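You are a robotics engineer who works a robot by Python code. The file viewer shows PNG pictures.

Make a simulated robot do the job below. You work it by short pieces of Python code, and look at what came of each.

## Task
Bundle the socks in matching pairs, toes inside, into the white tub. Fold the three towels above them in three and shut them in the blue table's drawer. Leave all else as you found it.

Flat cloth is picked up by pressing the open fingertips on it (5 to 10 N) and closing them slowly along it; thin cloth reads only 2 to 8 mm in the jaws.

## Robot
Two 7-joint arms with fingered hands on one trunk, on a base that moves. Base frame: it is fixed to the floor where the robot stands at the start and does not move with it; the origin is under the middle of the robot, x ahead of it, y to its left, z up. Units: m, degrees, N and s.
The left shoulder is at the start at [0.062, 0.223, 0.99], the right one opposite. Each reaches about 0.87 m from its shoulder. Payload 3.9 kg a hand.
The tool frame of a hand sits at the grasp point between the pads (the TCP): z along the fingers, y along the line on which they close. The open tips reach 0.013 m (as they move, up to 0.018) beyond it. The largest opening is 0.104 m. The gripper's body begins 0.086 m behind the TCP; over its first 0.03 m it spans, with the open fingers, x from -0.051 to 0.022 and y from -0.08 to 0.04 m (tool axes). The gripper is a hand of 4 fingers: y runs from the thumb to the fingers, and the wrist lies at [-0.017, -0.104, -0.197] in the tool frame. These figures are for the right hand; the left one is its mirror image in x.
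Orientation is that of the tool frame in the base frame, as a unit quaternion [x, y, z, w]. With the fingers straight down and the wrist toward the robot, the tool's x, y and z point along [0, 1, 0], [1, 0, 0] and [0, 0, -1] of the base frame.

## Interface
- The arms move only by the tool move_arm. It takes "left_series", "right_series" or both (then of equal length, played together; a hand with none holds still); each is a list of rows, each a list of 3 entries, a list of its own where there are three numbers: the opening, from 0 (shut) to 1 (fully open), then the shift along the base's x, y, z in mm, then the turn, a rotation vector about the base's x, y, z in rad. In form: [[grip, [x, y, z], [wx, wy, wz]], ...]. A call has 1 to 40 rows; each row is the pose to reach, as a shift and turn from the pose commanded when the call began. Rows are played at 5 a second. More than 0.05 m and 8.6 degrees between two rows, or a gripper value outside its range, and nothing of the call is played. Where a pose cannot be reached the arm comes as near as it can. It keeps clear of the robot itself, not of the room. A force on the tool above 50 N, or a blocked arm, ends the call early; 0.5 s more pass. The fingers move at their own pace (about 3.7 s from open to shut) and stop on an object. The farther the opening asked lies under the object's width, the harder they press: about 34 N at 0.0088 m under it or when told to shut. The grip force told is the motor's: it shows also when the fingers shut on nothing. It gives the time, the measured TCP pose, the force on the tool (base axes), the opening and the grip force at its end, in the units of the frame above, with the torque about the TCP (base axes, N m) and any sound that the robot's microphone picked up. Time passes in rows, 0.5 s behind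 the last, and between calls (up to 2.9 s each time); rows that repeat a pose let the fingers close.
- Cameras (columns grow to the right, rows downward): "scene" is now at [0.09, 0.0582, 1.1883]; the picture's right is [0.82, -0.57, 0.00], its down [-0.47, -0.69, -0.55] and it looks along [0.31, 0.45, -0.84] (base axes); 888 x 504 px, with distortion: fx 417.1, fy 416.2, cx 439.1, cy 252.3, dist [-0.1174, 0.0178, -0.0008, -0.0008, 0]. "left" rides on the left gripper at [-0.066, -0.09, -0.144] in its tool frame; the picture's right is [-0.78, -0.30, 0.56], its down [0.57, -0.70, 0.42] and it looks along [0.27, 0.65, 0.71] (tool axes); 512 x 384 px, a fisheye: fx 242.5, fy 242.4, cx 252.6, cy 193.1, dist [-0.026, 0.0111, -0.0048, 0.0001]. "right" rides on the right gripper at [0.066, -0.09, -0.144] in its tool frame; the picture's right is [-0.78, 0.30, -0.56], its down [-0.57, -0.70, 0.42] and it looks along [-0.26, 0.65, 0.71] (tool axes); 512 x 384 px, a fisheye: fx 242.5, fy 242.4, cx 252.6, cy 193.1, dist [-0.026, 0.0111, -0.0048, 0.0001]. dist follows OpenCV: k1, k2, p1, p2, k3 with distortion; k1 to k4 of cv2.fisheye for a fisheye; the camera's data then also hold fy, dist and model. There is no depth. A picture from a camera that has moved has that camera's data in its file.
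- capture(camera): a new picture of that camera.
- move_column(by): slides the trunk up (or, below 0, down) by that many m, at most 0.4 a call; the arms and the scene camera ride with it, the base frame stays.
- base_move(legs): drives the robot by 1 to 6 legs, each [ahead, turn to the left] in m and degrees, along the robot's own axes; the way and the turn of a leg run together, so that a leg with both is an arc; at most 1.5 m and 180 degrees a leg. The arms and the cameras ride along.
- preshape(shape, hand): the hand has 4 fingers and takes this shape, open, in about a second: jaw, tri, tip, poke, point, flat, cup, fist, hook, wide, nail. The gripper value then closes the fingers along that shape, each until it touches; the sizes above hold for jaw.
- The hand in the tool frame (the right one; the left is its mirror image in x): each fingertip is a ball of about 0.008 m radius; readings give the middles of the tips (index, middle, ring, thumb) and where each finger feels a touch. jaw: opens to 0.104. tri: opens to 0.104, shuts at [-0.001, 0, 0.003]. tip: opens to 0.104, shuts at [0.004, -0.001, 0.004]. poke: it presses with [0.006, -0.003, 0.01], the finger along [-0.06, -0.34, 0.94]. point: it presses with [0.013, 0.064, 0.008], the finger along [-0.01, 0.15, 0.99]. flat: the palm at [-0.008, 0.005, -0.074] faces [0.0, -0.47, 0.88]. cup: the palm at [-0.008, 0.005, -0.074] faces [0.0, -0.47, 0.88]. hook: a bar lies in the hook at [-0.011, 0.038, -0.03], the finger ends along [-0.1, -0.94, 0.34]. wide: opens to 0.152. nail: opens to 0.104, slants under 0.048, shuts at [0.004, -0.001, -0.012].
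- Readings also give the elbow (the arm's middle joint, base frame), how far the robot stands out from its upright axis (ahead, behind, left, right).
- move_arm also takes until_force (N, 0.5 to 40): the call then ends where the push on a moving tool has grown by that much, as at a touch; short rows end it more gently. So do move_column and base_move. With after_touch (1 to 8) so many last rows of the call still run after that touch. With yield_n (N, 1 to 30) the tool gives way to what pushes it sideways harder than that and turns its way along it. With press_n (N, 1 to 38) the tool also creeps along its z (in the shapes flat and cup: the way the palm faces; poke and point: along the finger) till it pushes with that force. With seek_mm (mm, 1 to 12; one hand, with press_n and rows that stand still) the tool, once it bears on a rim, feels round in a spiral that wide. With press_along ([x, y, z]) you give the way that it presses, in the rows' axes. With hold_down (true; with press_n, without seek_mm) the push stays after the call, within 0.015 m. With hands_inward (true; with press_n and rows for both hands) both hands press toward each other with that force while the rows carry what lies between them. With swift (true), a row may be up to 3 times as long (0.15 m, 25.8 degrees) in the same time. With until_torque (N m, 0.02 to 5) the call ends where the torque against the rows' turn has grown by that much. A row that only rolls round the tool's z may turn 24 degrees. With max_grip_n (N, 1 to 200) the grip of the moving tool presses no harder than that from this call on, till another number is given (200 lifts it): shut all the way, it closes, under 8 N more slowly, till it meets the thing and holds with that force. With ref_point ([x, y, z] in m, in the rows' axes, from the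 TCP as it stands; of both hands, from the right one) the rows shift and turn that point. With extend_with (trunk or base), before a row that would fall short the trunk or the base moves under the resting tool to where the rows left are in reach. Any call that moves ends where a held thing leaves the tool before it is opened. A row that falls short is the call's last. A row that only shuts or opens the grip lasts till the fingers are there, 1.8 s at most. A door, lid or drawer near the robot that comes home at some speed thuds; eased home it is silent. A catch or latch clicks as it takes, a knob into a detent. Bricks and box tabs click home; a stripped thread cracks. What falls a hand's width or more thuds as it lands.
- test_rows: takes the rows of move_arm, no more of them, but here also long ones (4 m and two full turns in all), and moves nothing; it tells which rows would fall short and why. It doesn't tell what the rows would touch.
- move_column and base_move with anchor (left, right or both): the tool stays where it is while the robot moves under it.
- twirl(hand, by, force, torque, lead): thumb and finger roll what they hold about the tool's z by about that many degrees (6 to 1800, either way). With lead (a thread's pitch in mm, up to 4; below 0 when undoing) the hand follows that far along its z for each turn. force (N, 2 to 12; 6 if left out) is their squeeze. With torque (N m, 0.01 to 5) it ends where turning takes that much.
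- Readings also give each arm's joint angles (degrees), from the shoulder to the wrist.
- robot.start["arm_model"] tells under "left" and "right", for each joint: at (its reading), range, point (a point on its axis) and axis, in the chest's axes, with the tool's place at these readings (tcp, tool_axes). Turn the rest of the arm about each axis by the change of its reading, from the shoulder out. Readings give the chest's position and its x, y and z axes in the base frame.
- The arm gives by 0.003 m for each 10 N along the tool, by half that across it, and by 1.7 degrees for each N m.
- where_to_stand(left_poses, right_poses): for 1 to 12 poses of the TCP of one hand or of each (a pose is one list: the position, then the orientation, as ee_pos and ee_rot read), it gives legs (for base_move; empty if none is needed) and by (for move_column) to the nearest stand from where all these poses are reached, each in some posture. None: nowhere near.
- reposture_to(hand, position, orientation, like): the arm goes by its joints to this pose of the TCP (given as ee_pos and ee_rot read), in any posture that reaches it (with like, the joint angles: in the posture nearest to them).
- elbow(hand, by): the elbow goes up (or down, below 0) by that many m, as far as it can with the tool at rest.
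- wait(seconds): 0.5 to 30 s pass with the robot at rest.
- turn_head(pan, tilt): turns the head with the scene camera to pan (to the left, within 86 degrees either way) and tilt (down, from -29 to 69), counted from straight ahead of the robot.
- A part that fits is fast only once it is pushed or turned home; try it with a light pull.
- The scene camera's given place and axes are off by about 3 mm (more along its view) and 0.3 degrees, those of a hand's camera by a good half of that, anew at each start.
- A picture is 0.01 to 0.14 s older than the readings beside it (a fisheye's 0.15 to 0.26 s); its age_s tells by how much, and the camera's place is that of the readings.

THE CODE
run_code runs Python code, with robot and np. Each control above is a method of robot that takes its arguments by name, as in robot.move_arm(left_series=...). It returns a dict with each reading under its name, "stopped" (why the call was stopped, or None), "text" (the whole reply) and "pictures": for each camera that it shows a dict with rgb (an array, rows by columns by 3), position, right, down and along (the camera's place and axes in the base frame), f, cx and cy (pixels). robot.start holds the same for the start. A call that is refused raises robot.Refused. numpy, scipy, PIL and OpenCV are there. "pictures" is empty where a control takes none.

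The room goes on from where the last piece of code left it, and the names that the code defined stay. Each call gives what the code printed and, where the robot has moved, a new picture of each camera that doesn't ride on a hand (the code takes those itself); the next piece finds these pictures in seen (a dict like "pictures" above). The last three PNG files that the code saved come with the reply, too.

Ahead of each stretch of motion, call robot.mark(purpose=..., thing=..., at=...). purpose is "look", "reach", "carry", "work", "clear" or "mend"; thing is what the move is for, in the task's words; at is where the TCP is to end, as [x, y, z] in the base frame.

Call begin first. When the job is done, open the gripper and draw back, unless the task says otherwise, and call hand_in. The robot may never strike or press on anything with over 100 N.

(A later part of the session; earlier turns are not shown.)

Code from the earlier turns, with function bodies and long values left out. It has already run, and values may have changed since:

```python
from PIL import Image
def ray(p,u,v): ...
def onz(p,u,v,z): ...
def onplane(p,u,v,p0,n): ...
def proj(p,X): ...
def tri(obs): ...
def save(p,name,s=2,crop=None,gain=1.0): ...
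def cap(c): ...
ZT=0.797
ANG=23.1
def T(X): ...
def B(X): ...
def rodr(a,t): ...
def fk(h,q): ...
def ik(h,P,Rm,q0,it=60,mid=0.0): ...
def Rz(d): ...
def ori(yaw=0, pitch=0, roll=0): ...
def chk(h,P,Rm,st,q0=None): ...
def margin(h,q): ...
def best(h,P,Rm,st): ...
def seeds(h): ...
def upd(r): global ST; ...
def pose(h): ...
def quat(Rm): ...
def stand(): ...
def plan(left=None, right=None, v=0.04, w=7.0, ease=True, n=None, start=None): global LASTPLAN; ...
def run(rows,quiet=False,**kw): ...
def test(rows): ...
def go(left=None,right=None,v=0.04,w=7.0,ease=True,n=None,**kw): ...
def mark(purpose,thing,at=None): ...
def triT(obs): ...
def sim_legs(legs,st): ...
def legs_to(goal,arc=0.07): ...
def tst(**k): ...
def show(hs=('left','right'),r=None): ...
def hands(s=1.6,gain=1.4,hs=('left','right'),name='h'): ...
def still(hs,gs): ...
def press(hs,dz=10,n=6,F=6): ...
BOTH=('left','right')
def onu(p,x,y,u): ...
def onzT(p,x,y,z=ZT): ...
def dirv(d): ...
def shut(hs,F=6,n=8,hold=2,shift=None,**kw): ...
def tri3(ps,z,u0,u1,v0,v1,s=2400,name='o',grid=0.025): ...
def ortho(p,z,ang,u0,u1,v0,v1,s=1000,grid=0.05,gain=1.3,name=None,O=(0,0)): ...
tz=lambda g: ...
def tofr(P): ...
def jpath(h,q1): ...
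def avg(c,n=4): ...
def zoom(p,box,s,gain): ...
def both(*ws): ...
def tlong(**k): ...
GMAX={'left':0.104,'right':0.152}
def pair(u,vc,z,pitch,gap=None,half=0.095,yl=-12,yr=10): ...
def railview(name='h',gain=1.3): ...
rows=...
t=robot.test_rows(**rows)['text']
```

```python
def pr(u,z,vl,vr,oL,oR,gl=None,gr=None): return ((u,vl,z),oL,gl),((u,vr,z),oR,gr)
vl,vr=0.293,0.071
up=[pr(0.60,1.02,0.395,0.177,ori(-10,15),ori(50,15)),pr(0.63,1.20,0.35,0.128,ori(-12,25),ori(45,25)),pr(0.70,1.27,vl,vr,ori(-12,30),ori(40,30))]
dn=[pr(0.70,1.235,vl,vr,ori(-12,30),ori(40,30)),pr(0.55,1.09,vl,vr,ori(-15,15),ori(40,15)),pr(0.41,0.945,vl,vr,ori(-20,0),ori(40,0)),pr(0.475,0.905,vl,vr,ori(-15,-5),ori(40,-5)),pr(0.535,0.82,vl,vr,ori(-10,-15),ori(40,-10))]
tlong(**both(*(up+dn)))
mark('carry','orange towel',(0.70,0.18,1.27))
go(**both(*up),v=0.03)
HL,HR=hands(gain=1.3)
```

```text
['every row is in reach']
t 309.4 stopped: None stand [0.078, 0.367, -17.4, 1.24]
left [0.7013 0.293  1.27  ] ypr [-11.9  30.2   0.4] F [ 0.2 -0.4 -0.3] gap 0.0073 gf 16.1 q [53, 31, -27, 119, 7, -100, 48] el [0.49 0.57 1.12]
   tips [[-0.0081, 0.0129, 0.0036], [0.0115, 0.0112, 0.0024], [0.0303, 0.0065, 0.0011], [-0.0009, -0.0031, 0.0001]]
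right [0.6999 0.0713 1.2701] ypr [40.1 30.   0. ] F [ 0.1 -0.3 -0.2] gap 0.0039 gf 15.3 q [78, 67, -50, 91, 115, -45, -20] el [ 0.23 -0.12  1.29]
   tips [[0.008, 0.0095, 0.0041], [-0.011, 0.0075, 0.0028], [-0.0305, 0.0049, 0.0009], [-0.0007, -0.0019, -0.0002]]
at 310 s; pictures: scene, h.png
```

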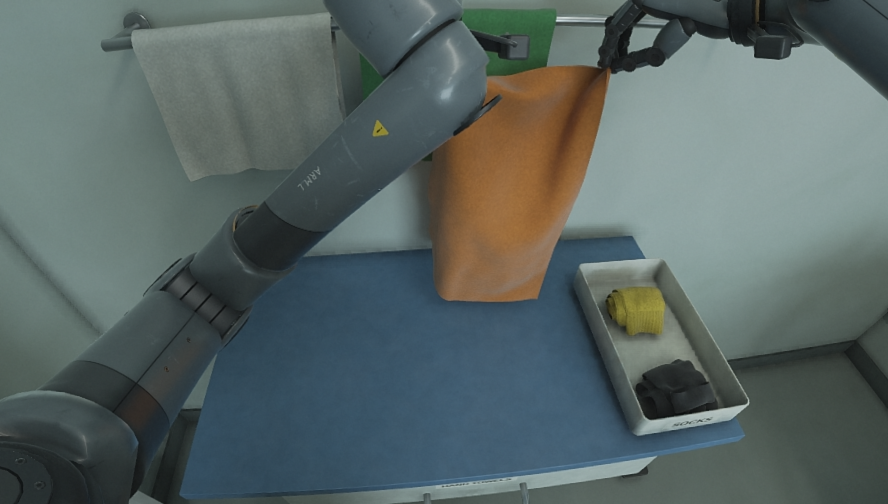

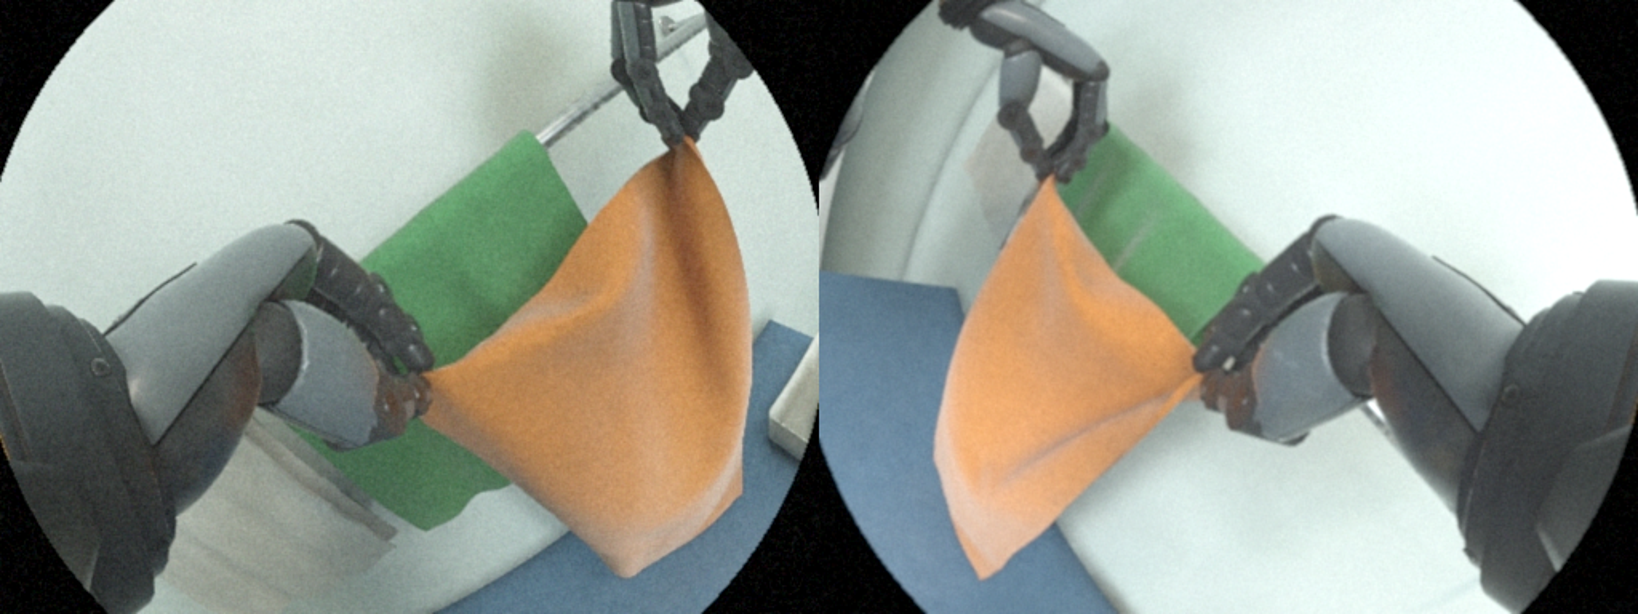

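```python
vl,vr=0.302,0.064
go(**both(pr(0.70,1.275,vl,vr,ori(-12,30),ori(40,30))),n=4,ease=False)
HL,HR=hands(gain=1.3); S=cap('scene')
```

```text
t 314.0 stopped: None stand [0.078, 0.367, -17.4, 1.24]
left [0.6993 0.3021 1.2749] ypr [-12.3  29.8   0.2] F [ 0.  -0.4 -0.1] gap 0.0073 gf 15.7 q [53, 31, -25, 120, 9, -101, 47] el [0.49 0.57 1.12]
   tips [[-0.0081, 0.0129, 0.0036], [0.0115, 0.0112, 0.0024], [0.0303, 0.0065, 0.0011], [-0.0009, -0.0031, 0.0001]]
right [0.7003 0.0646 1.2753] ypr [40.  30.1 -0.1] F [ 0.1 -0.3 -0.1] gap 0.0039 gf 15.1 q [78, 67, -49, 90, 116, -46, -21] el [ 0.23 -0.12  1.29]
   tips [[0.008, 0.0095, 0.0041], [-0.011, 0.0075, 0.0028], [-0.0305, 0.0049, 0.0009], [-0.0007, -0.0019, -0.0002]]
at 315 s; pictures: scene, h.png
```

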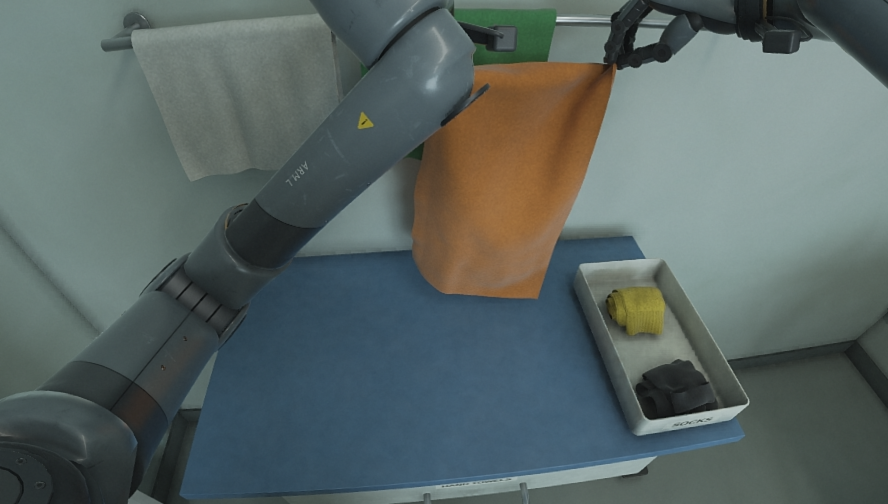

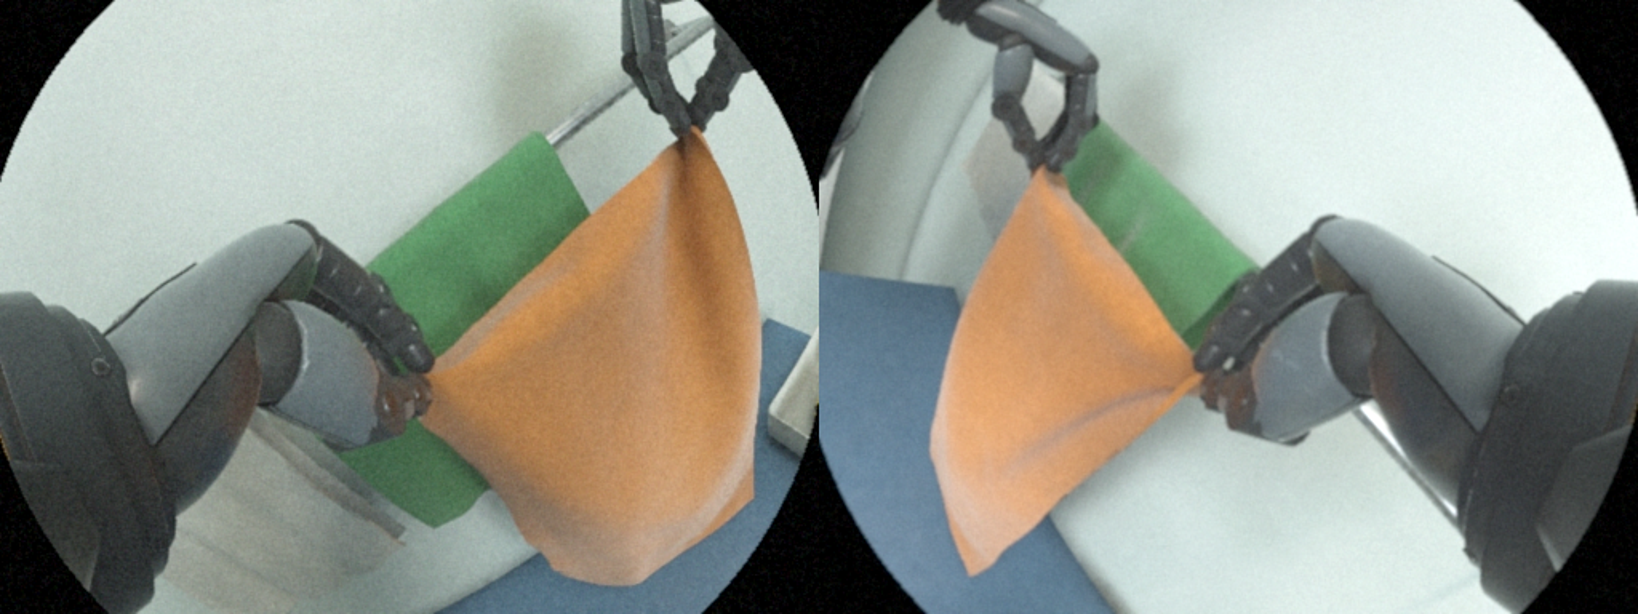

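```python
print('R corner',triT([(S,538,298),(HL,752/1.6,497/1.6),(HR,152/1.6,576/1.6)]))
print('kink',triT([(S,444,293),(HL,635/1.6,584/1.6),(HR,112/1.6,450/1.6)]))
print('L corner',triT([(S,412.5,253),(HL,552/1.6,566/1.6)]))
Image.fromarray(np.hstack([zoom(S,(390,190,580,320),5,1.6),zoom(HL,(310,254,500,384),5,1.5)])).save('z.png')
```

```text
R corner (array([0.692, 0.104, 0.819]), [0.0023, 0.0017, 0.0023])
kink (array([0.712, 0.289, 0.834]), [0.0018, 0.004, 0.0043])
L corner (array([0.79 , 0.352, 0.881]), [0.0113, 0.0113])
at 315 s; pictures: z.png
```

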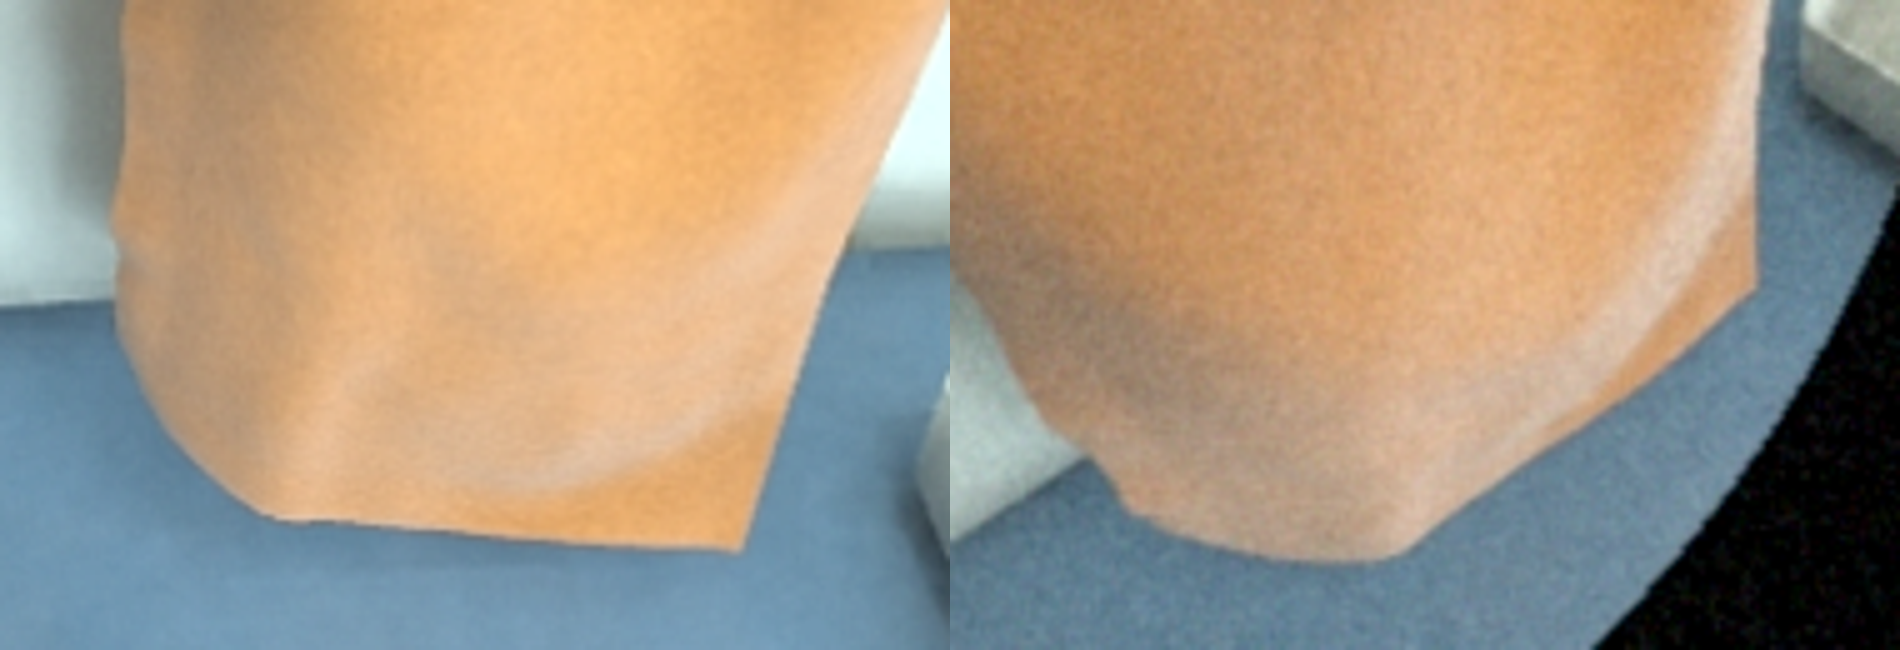

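```python
go(left=[((0.705,0.302,1.262),)],right=[((0.705,0.062,1.281),)],n=5)
HL,HR=hands(gain=1.3); S=cap('scene')
```

```text
t 316.8 stopped: None stand [0.078, 0.367, -17.4, 1.239]
left [0.7052 0.3015 1.2628] ypr [-12.3  29.8   0.2] F [ 0.1 -0.1 -0.4] gap 0.0073 gf 16.0 q [52, 32, -26, 120, 8, -99, 48] el [0.48 0.58 1.12]
   tips [[-0.0081, 0.0129, 0.0036], [0.0115, 0.0112, 0.0024], [0.0303, 0.0065, 0.0011], [-0.0009, -0.0031, 0.0001]]
right [0.7047 0.0617 1.2811] ypr [40.  30.  -0.1] F [ 0.3 -0.4 -0.3] gap 0.0039 gf 15.2 q [79, 66, -49, 88, 116, -47, -22] el [ 0.24 -0.12  1.29]
   tips [[0.008, 0.0095, 0.0041], [-0.011, 0.0075, 0.0028], [-0.0305, 0.0049, 0.0009], [-0.0007, -0.0019, -0.0002]]
at 318 s; pictures: scene, h.png
```

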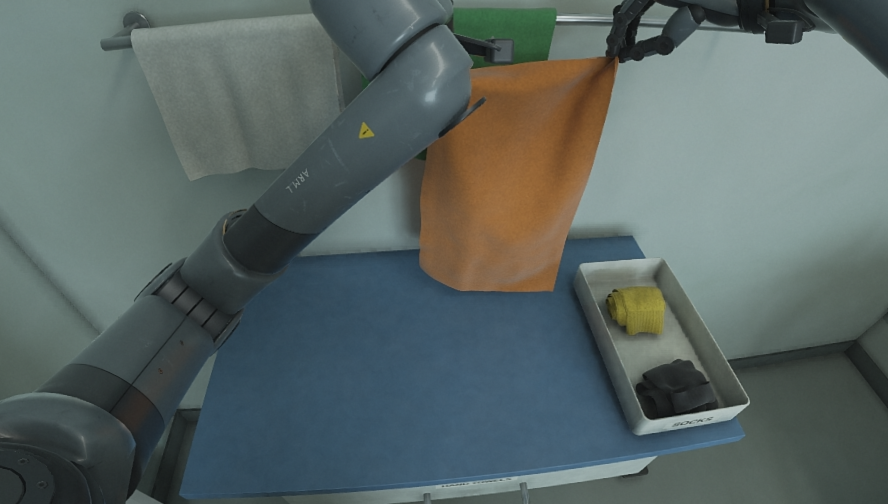

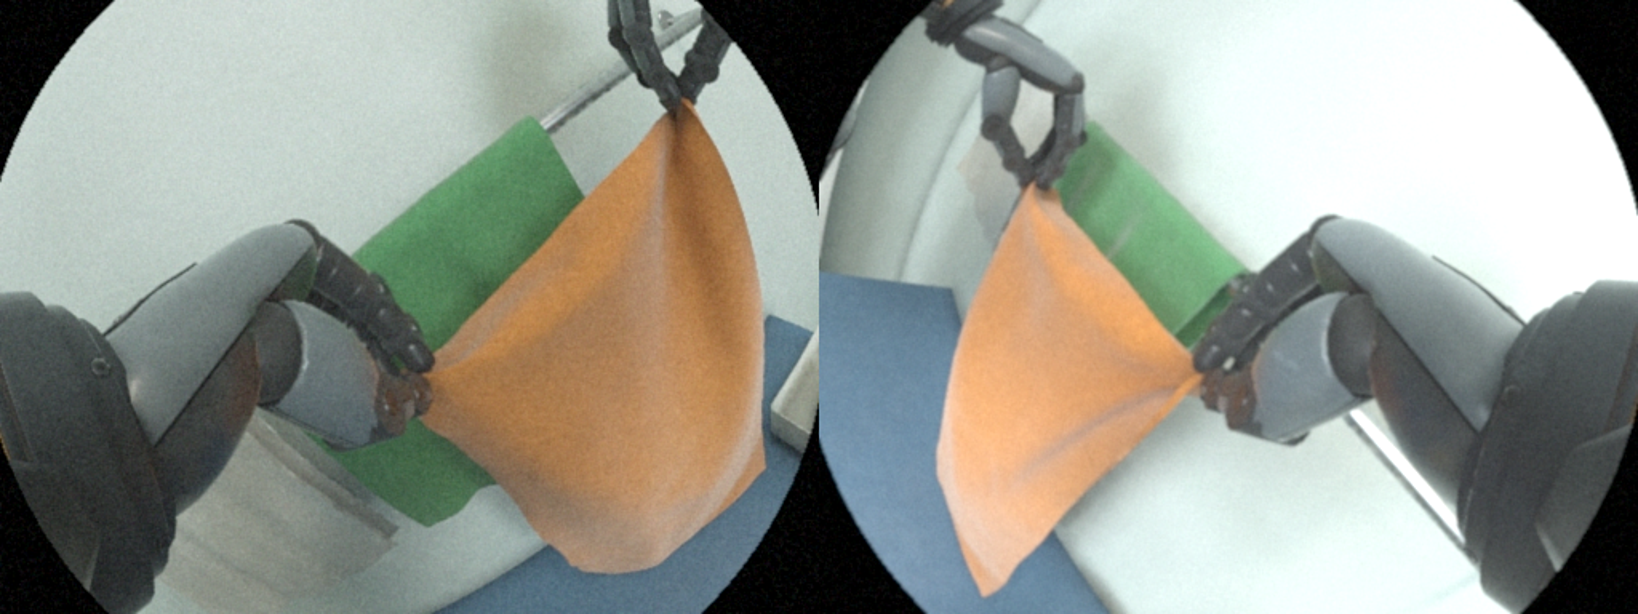

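```python
vl,vr=0.302,0.062
def pq(u,z,pt,dz=0.019,du=0): return ((u,vl,z),ori(-14,pt),None),((u+du,vr,z+dz),ori(40,pt),None)
mark('work','orange towel',(0.41,0.18,0.955))
go(**both(pq(0.708,1.238,30),pq(0.68,1.222,28),pq(0.55,1.095,15),pq(0.415,0.962,2)),v=0.02)
HL,HR=hands(gain=1.3); S=cap('scene')
ortho(S,ZT+0.003,ANG,0.36,0.8,0.0,0.4,2200,name='o',grid=0.025,gain=1.5);
```

```text
t 323.4 stopped: None stand [0.078, 0.367, -17.4, 1.239]
left [0.4144 0.3023 0.9621] ypr [-13.8   2.3  -0.2] F [-0.2 -0.7  0. ] gap 0.0065 gf 15.9 q [8, 26, -66, 143, -22, -109, 66] el [0.29 0.64 0.97]
   tips [[-0.008, 0.0112, 0.0031], [0.0115, 0.0112, 0.0024], [0.0303, 0.0065, 0.0011], [-0.0009, -0.0031, 0.0001]]
right [0.4153 0.0619 0.9813] ypr [39.9  2.3  0.1] F [ 0.1  0.3 -0.1] gap 0.0039 gf 14.7 q [2, 94, -17, 144, 83, -39, -4] el [ 0.02 -0.15  1.25]
   tips [[0.008, 0.0095, 0.0041], [-0.011, 0.0075, 0.0028], [-0.0305, 0.0049, 0.0009], [-0.0007, -0.0019, -0.0002]]
at 324 s; pictures: scene, h.png, o.png
```

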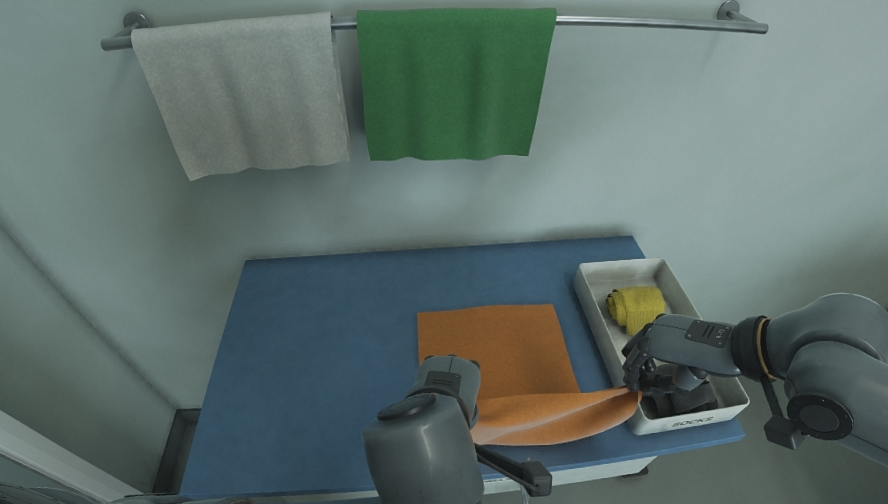

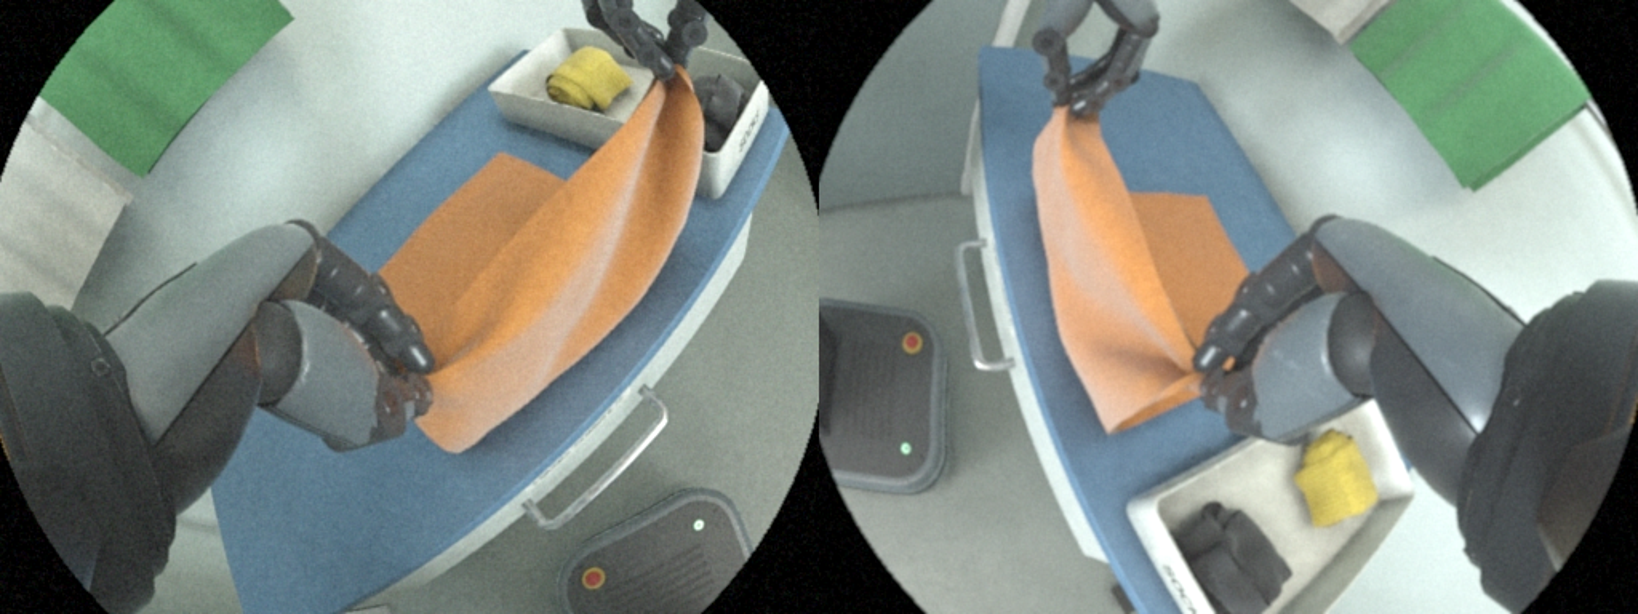

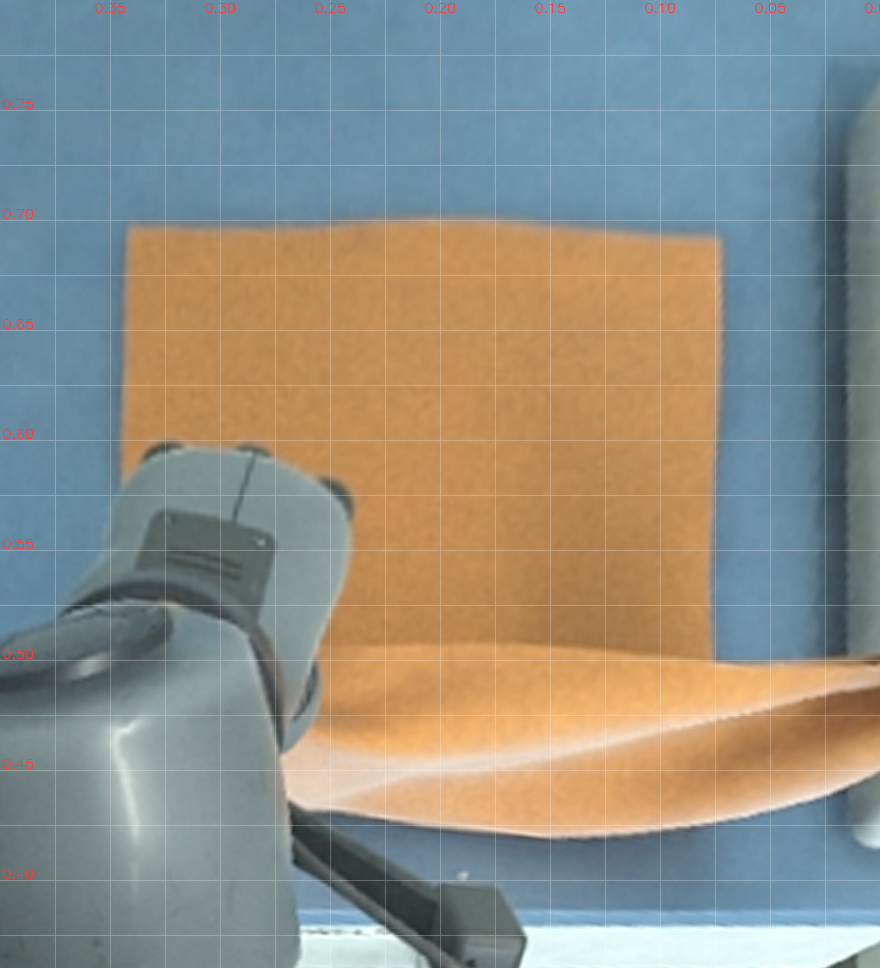

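```python
vl,vr=0.319,0.080
ws=[pq(0.412,0.94,0,0.019),pq(0.455,0.905,-6,0.014,0.008),pq(0.497,0.86,-12,0.006,0.014),pq(0.516,0.824,-16,-0.003,0.017)]
rows=plan(v=0.015,**both(*ws)); t=robot.test_rows(**rows)['text']; print(t.split('\n')[0])
if t.startswith('every'):
    run(rows); HL,HR=hands(gain=1.3); S=cap('scene')
    ortho(S,ZT+0.005,ANG,0.34,0.76,0.0,0.4,2200,name='o',grid=0.025,gain=1.5)
```

```text
left hand would fall short: row 2, 3 (row 2: the arm would meet the robot's body; short by 0.007 m and 1.0 degrees; another posture of the arm reaches the last pose; with extend_with the robot looks for a place from which the rows are in reach)
at 324 s; pictures: scene
```

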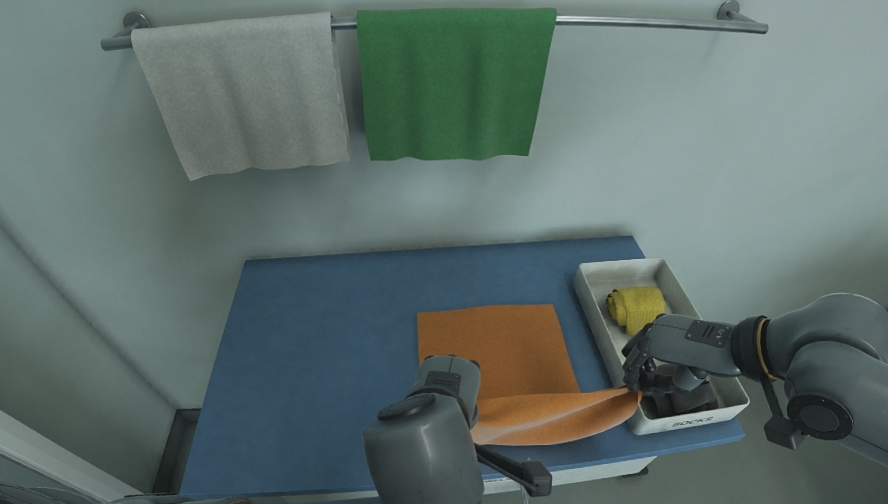

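```python
def pq(u,z,pt,dz=0.019,du=0,yl=-18): return ((u,vl,z),ori(yl,pt),None),((u+du,vr,z+dz),ori(40,pt),None)
ws=[pq(0.418,0.937,-3,0.019,-0.004),pq(0.455,0.903,-7,0.014,0.006),pq(0.497,0.86,-12,0.006,0.014),pq(0.516,0.824,-16,-0.003,0.017)]
rows=plan(v=0.015,**both(*ws)); t=robot.test_rows(**rows)['text']; print(t.split('\n')[0])
if t.startswith('every'):
    run(rows); HL,HR=hands(gain=1.3); S=cap('scene')
    ortho(S,ZT+0.005,ANG,0.34,0.76,0.0,0.4,2200,name='o',grid=0.025,gain=1.5)
```

```text
every row is in reach
t 327.7 stopped: None stand [0.078, 0.367, -17.4, 1.24]
left [0.5163 0.3188 0.8237] ypr [-18.2 -15.9   0.1] F [-0.3 -0.5  0.6] gap 0.0062 gf 15.9 q [8, 27, -45, 118, 8, -89, 52] el [0.3  0.64 0.98]
   tips [[-0.008, 0.0112, 0.0031], [0.0114, 0.0098, 0.0031], [0.0303, 0.0065, 0.0011], [-0.0013, -0.0033, 0.0008]]
right [0.5324 0.0803 0.8208] ypr [ 39.9 -16.3  -0.2] F [-0.5  0.2  0.9] gap 0.0036 gf 14.8 q [33, 48, -52, 104, 56, -65, -4] el [ 0.18 -0.09  1.08]
   tips [[0.008, 0.0098, 0.0031], [-0.011, 0.0075, 0.0028], [-0.0304, 0.0041, 0.0001], [-0.0007, -0.0019, -0.0002]]
at 328 s; pictures: scene, h.png, o.png
```

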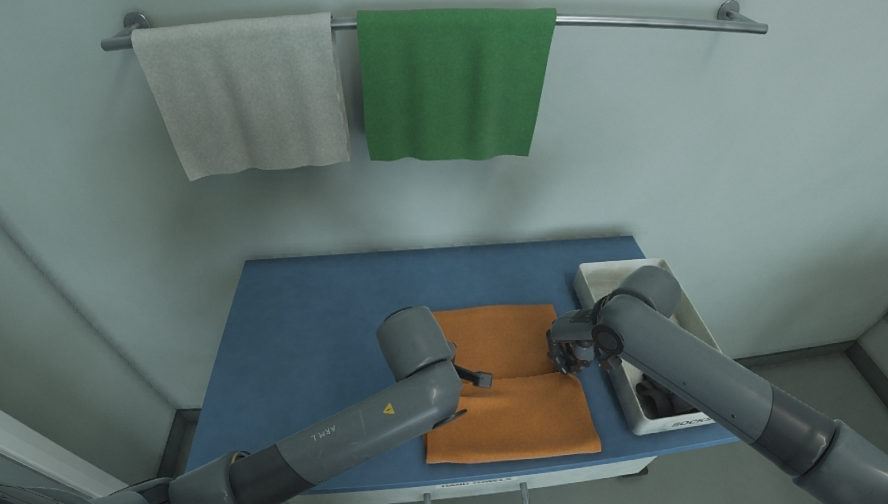

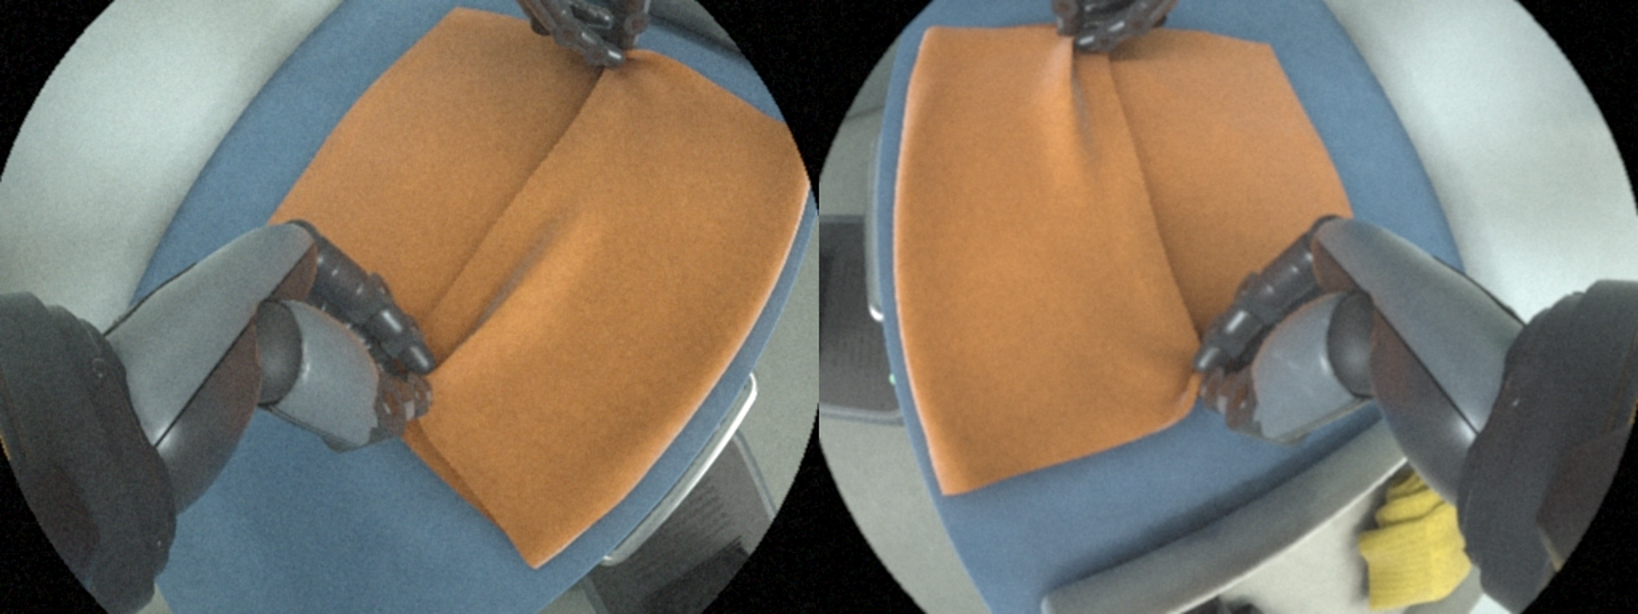

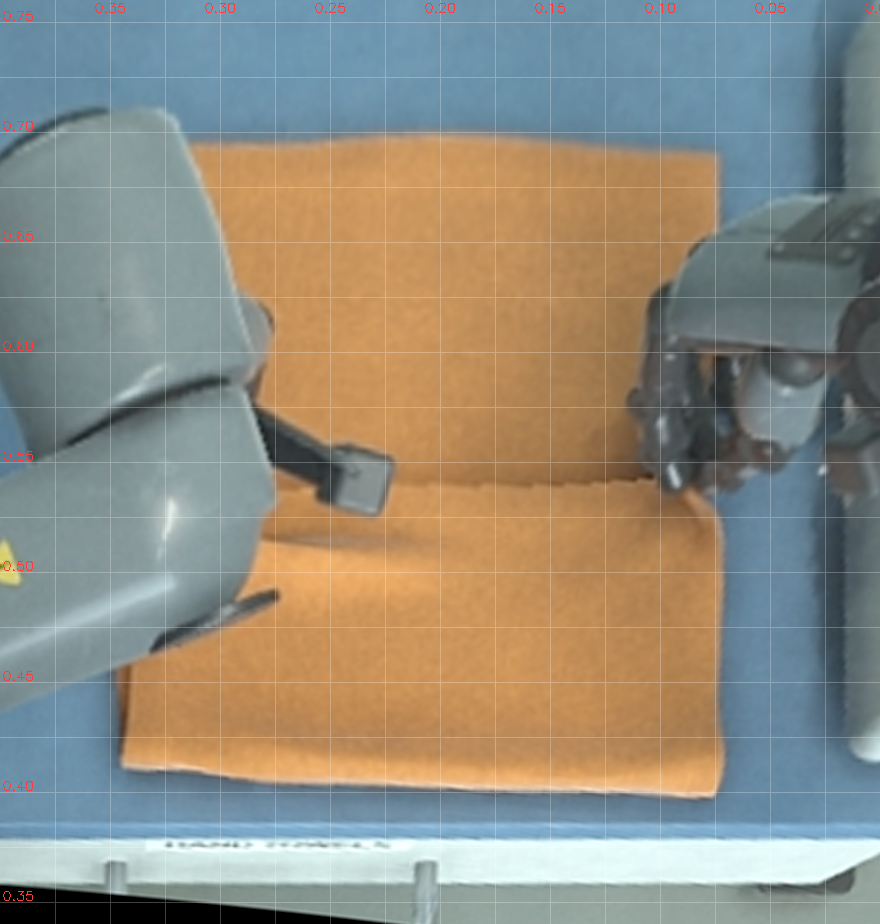

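```python
def pair(u,vc,z,pitch,gap=None,half=0.095,yl=-12,yr=10,ur=None,dzl=0.0):
    return ((u,vc+half,z+dzl),ori(yl,pitch),None if gap is None else gap/GMAX['left']),((u if ur is None else ur,vc-half,z),ori(yr,pitch),None if gap is None else gap/GMAX['right'])
mark('clear','orange towel',(0.60,0.21,0.86))
pl,pr_=pose('left')[0],pose('right')[0]
go(left=[(pl+[0.006,0.002,0.003],None,0.024/0.104)],right=[(pr_+[0.005,-0.002,0.003],None,0.024/0.152)],n=5,ease=False,quiet=True)
mark('reach','orange towel, far edge',(0.668,0.208,0.812))
vc=0.208
go(**both(pair(0.555,vc,0.85,-12,0.03,0.115,-15,30),pair(0.64,vc,0.86,-3,0.036,0.108,-10,12),pair(0.668,vc,0.84,0,0.036,0.106,-8,8,0.664)),v=0.025)
HL,HR=hands(gain=1.3); S=cap('scene')
tri3([S,HL,HR],ZT+0.004,0.36,0.74,0.04,0.38,1750)
```

```text
t 331.5 stopped: None stand [0.078, 0.367, -17.4, 1.24]
left [0.6676 0.3145 0.8403] ypr [-8.1 -0.2  0.1] F [-0.1 -0.4  0. ] gap 0.0367 gf 0.1 q [18, 25, -40, 100, 0, -76, 57] el [0.35 0.62 0.99]
   tips [[-0.009, 0.0259, 0.0044], [0.0113, 0.026, 0.0032], [0.0314, 0.0259, 0.0012], [0.0012, -0.0261, 0.0032]]
right [0.6638 0.1021 0.8393] ypr [ 8.  -0.1  0.1] F [ 0.  -0.2  0.3] gap 0.0346 gf 0.0 q [36, 32, -49, 88, 31, -55, 28] el [ 0.23 -0.03  1.05]
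   tips [[0.0088, 0.0254, 0.0039], [-0.0109, 0.0261, 0.0041], [-0.0317, 0.0262, -0.0001], [0.0002, -0.0256, 0.0033]]
at 331 s; pictures: scene, h.png, o.png
```

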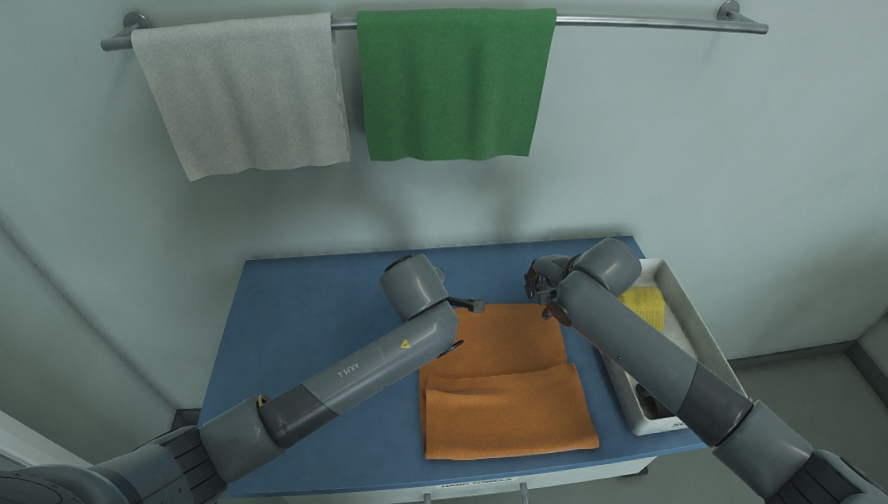

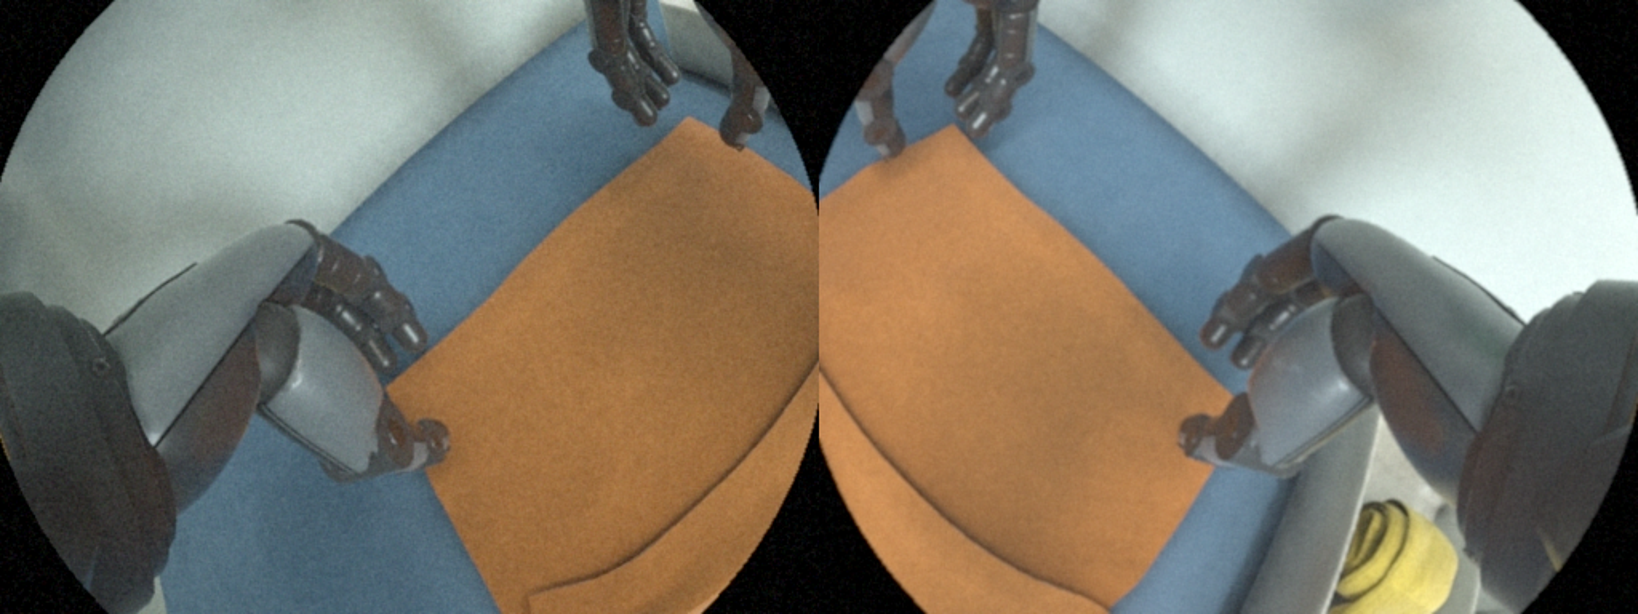

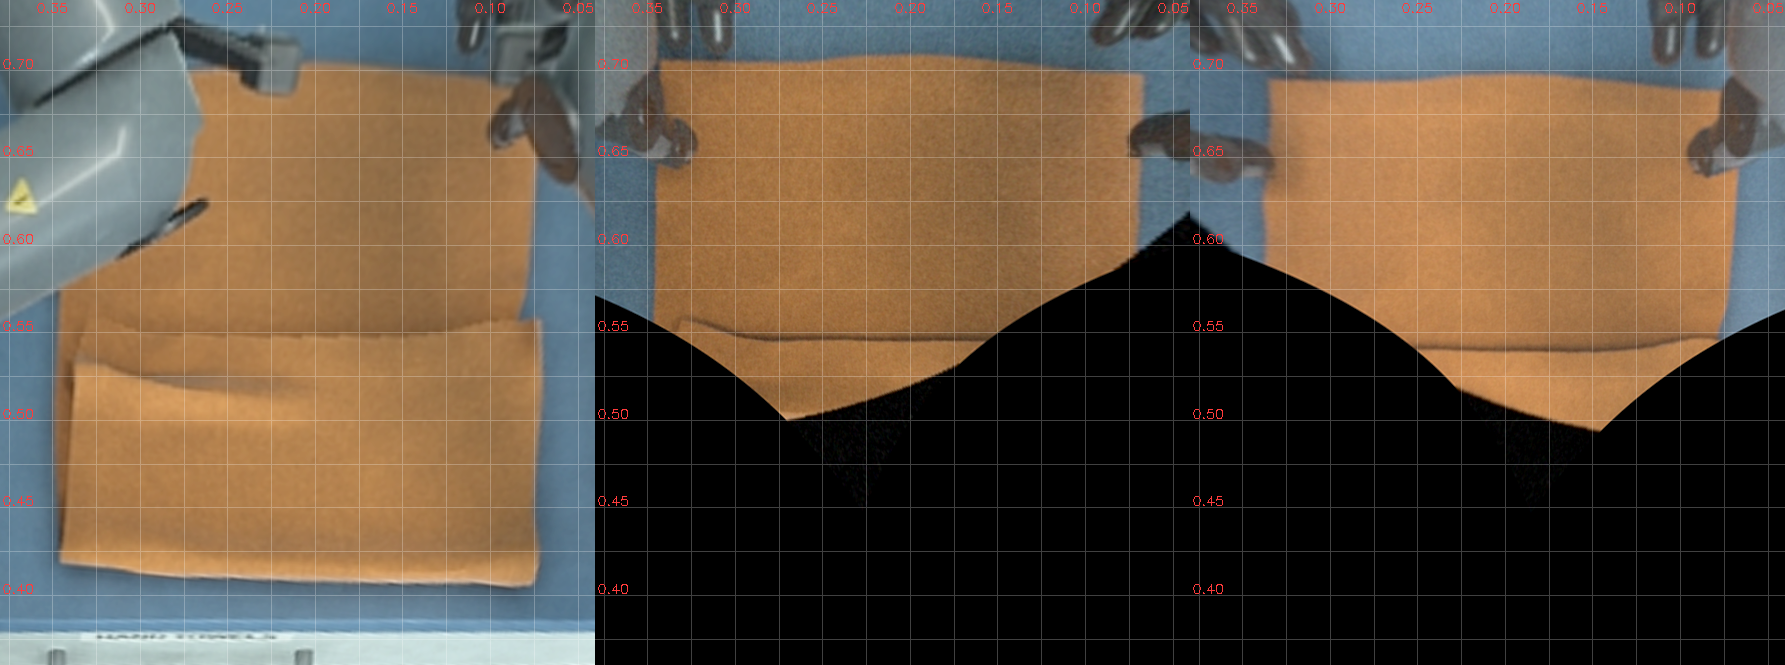

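```python
go(left=[((0.677,0.315,0.828),)],right=[((0.662,0.093,0.824),)],n=3,ease=False,quiet=True)
press(BOTH,10,5,6)
shut(BOTH,6,n=7,shift=[-0.013,0,0],max_grip_n=16)
PL,PR=pose('left')[0],pose('right')[0]
def rel(du,dz,pt,yl=-8,yr=8,gap=None,dv=0): return (PL+[du,dv,dz],ori(yl,pt),None if gap is None else gap/0.104),(PR+[du,dv,dz],ori(yr,pt),None if gap is None else gap/0.152)
mark('work','orange towel',(0.47,0.208,0.83))
go(**both(rel(-0.012,0.04,4),rel(-0.06,0.078,10)),v=0.015,w=5)
HL,HR=hands(gain=1.3)
```

```text
t 334.1 stopped: None stand [0.078, 0.367, -17.4, 1.24]
left [0.6776 0.3142 0.816 ] ypr [-8.2  0.2 -0. ] F [0.1 1.4 6.9] gap 0.0346 gf 0.1 q [19, 25, -41, 95, 0, -71, 58] el [0.36 0.61 0.99]
   tips [[-0.0091, 0.0249, 0.0048], [0.0113, 0.026, 0.0032], [0.0314, 0.0259, 0.0012], [0.0003, -0.0267, 0.0038]]
right [0.6625 0.0922 0.8117] ypr [ 8.   0.1 -0.1] F [-0.4 -0.8  6.8] gap 0.0377 gf 0.1 q [34, 31, -50, 83, 30, -51, 26] el [ 0.23 -0.03  1.04]
   tips [[0.009, 0.0257, 0.0029], [-0.0109, 0.0261, 0.0041], [-0.0317, 0.0262, -0.0001], [-0.0004, -0.0268, 0.0033]]
  | left_mean force: [-0.12, 1.0, 6.8]
  | right_mean force: [0.22, -0.68, 6.33]
t 336.4 stopped: None stand [0.078, 0.367, -17.4, 1.24]
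left [0.665  0.3137 0.8152] ypr [-8.2  0.4 -0.1] F [ 1.3 -1.2  7.5] gap 0.0122 gf 16.0 q [17, 25, -41, 97, -2, -72, 59] el [0.35 0.62 0.99]
   tips [[-0.0078, 0.0126, 0.0033], [0.0108, 0.0146, 0.0019], [0.0299, 0.0084, 0.0003], [-0.0019, -0.005, -0.0001]]
right [0.6508 0.094  0.8116] ypr [8.1 0.5 0. ] F [1.5 1.5 6.7] gap 0.0099 gf 16.1 q [32, 32, -49, 87, 29, -51, 27] el [ 0.21 -0.03  1.04]
   tips [[0.0079, 0.0114, 0.0035], [-0.0114, 0.0131, 0.003], [-0.0298, 0.0082, -0.0003], [0.0019, -0.005, 0.0008]]
  | left_mean force: [1.91, -0.37, 6.88]
  | right_mean force: [0.98, 1.83, 6.47]
t 338.7 stopped: None stand [0.078, 0.367, -17.4, 1.239]
left [0.6047 0.3147 0.8888] ypr [-7.8  9.5 -0.1] F [-0.1 -1.8 -0.2] gap 0.0091 gf 16.1 q [9, 28, -45, 117, -15, -80, 63] el [0.31 0.64 0.98]
   tips [[-0.0085, 0.0122, 0.0037], [0.0111, 0.0128, 0.0032], [0.0299, 0.0083, 0.0], [-0.001, -0.005, -0.0001]]
right [0.5894 0.0931 0.8845] ypr [ 8.2  9.1 -0.1] F [ 0.4  1.5 -0.1] gap 0.0086 gf 15.9 q [19, 43, -42, 113, 21, -53, 33] el [ 0.13 -0.07  1.04]
   tips [[0.0079, 0.0114, 0.0035], [-0.0113, 0.0113, 0.0045], [-0.0301, 0.007, 0.0], [0.0019, -0.005, 0.0008]]
at 339 s; pictures: scene, h.png
```

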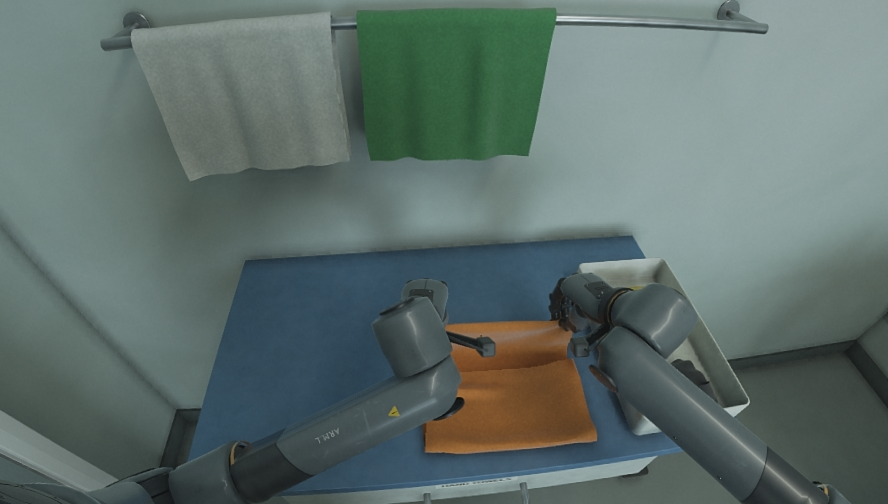

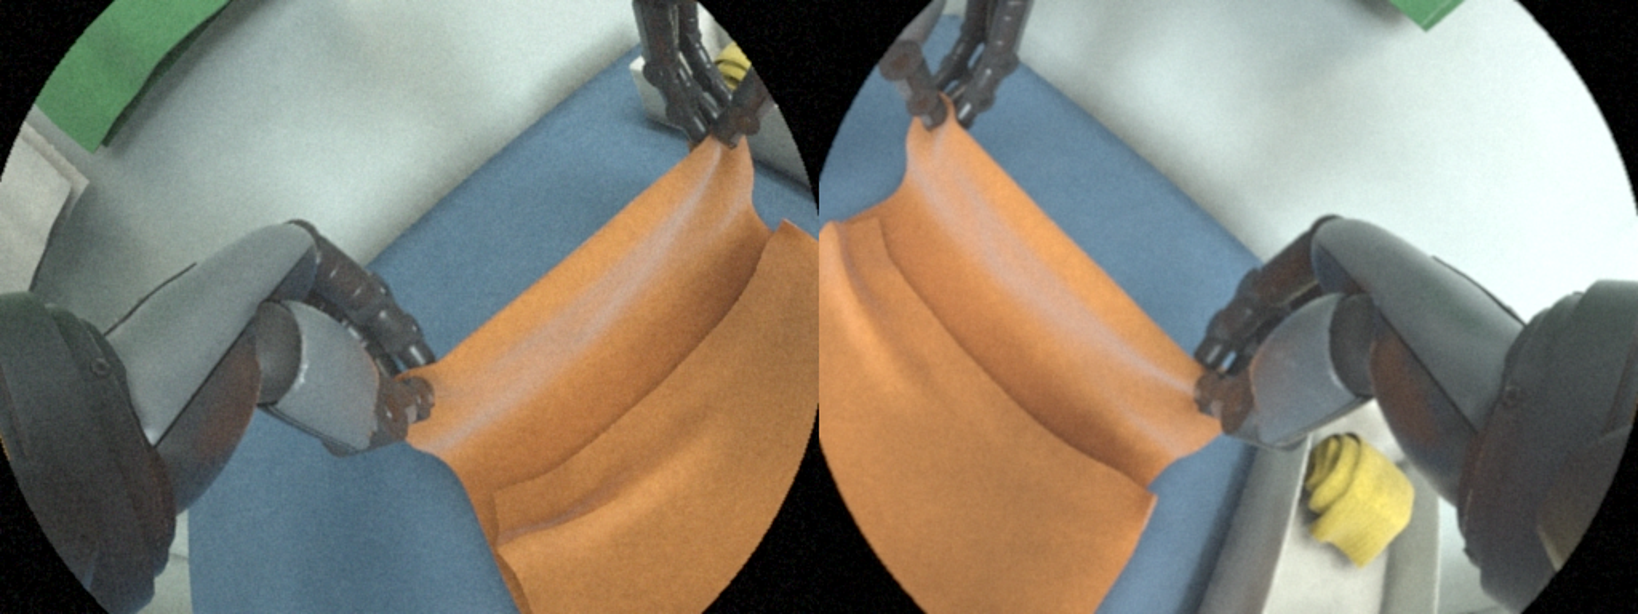

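```python
PL=PL+[0,-0.0015,0]; PR=PR+[0,0.0015,0]
for pt,yl in [(24,-15),(18,-20),(12,-20),(6,-20)]:
    rows=plan(v=0.015,w=5,**both(rel(-0.10,0.086,min(pt,14),-12,10),rel(-0.148,0.06,min(pt,20),yl,12,dv=0.002),rel(-0.172,0.018,pt,yl,14,dv=0.003)))
    t=robot.test_rows(**rows)['text']; print(pt,t.split('\n')[0])
    if t.startswith('every'): break
if t.startswith('every'):
    run(rows); HL,HR=hands(gain=1.3); S=cap('scene')
    ortho(S,ZT+0.008,ANG,0.34,0.66,0.0,0.4,2400,name='o',grid=0.025,gain=1.5)
```

```text
24 every row is in reach
t 341.6 stopped: None stand [0.078, 0.367, -17.4, 1.239]
left [0.4927 0.3146 0.8327] ypr [-14.7  23.8  -0.2] F [-0.  -0.3  0.3] gap 0.0078 gf 15.9 q [-8, 35, -60, 117, -51, -64, 84] el [0.23 0.7  0.99]
   tips [[-0.0085, 0.0122, 0.0037], [0.0104, 0.0109, 0.0036], [0.0299, 0.0074, 0.0015], [-0.001, -0.005, -0.0001]]
right [0.4777 0.0986 0.8294] ypr [13.8 24.2  0.1] F [ 0.1 -0.1  0.3] gap 0.0083 gf 15.5 q [-14, 45, -36, 120, 0, -21, 30] el [-0.02 -0.04  1.02]
   tips [[0.0079, 0.0114, 0.0035], [-0.0113, 0.0113, 0.0045], [-0.0301, 0.007, 0.0], [0.0017, -0.0038, 0.0004]]
at 342 s; pictures: scene, h.png, o.png
```

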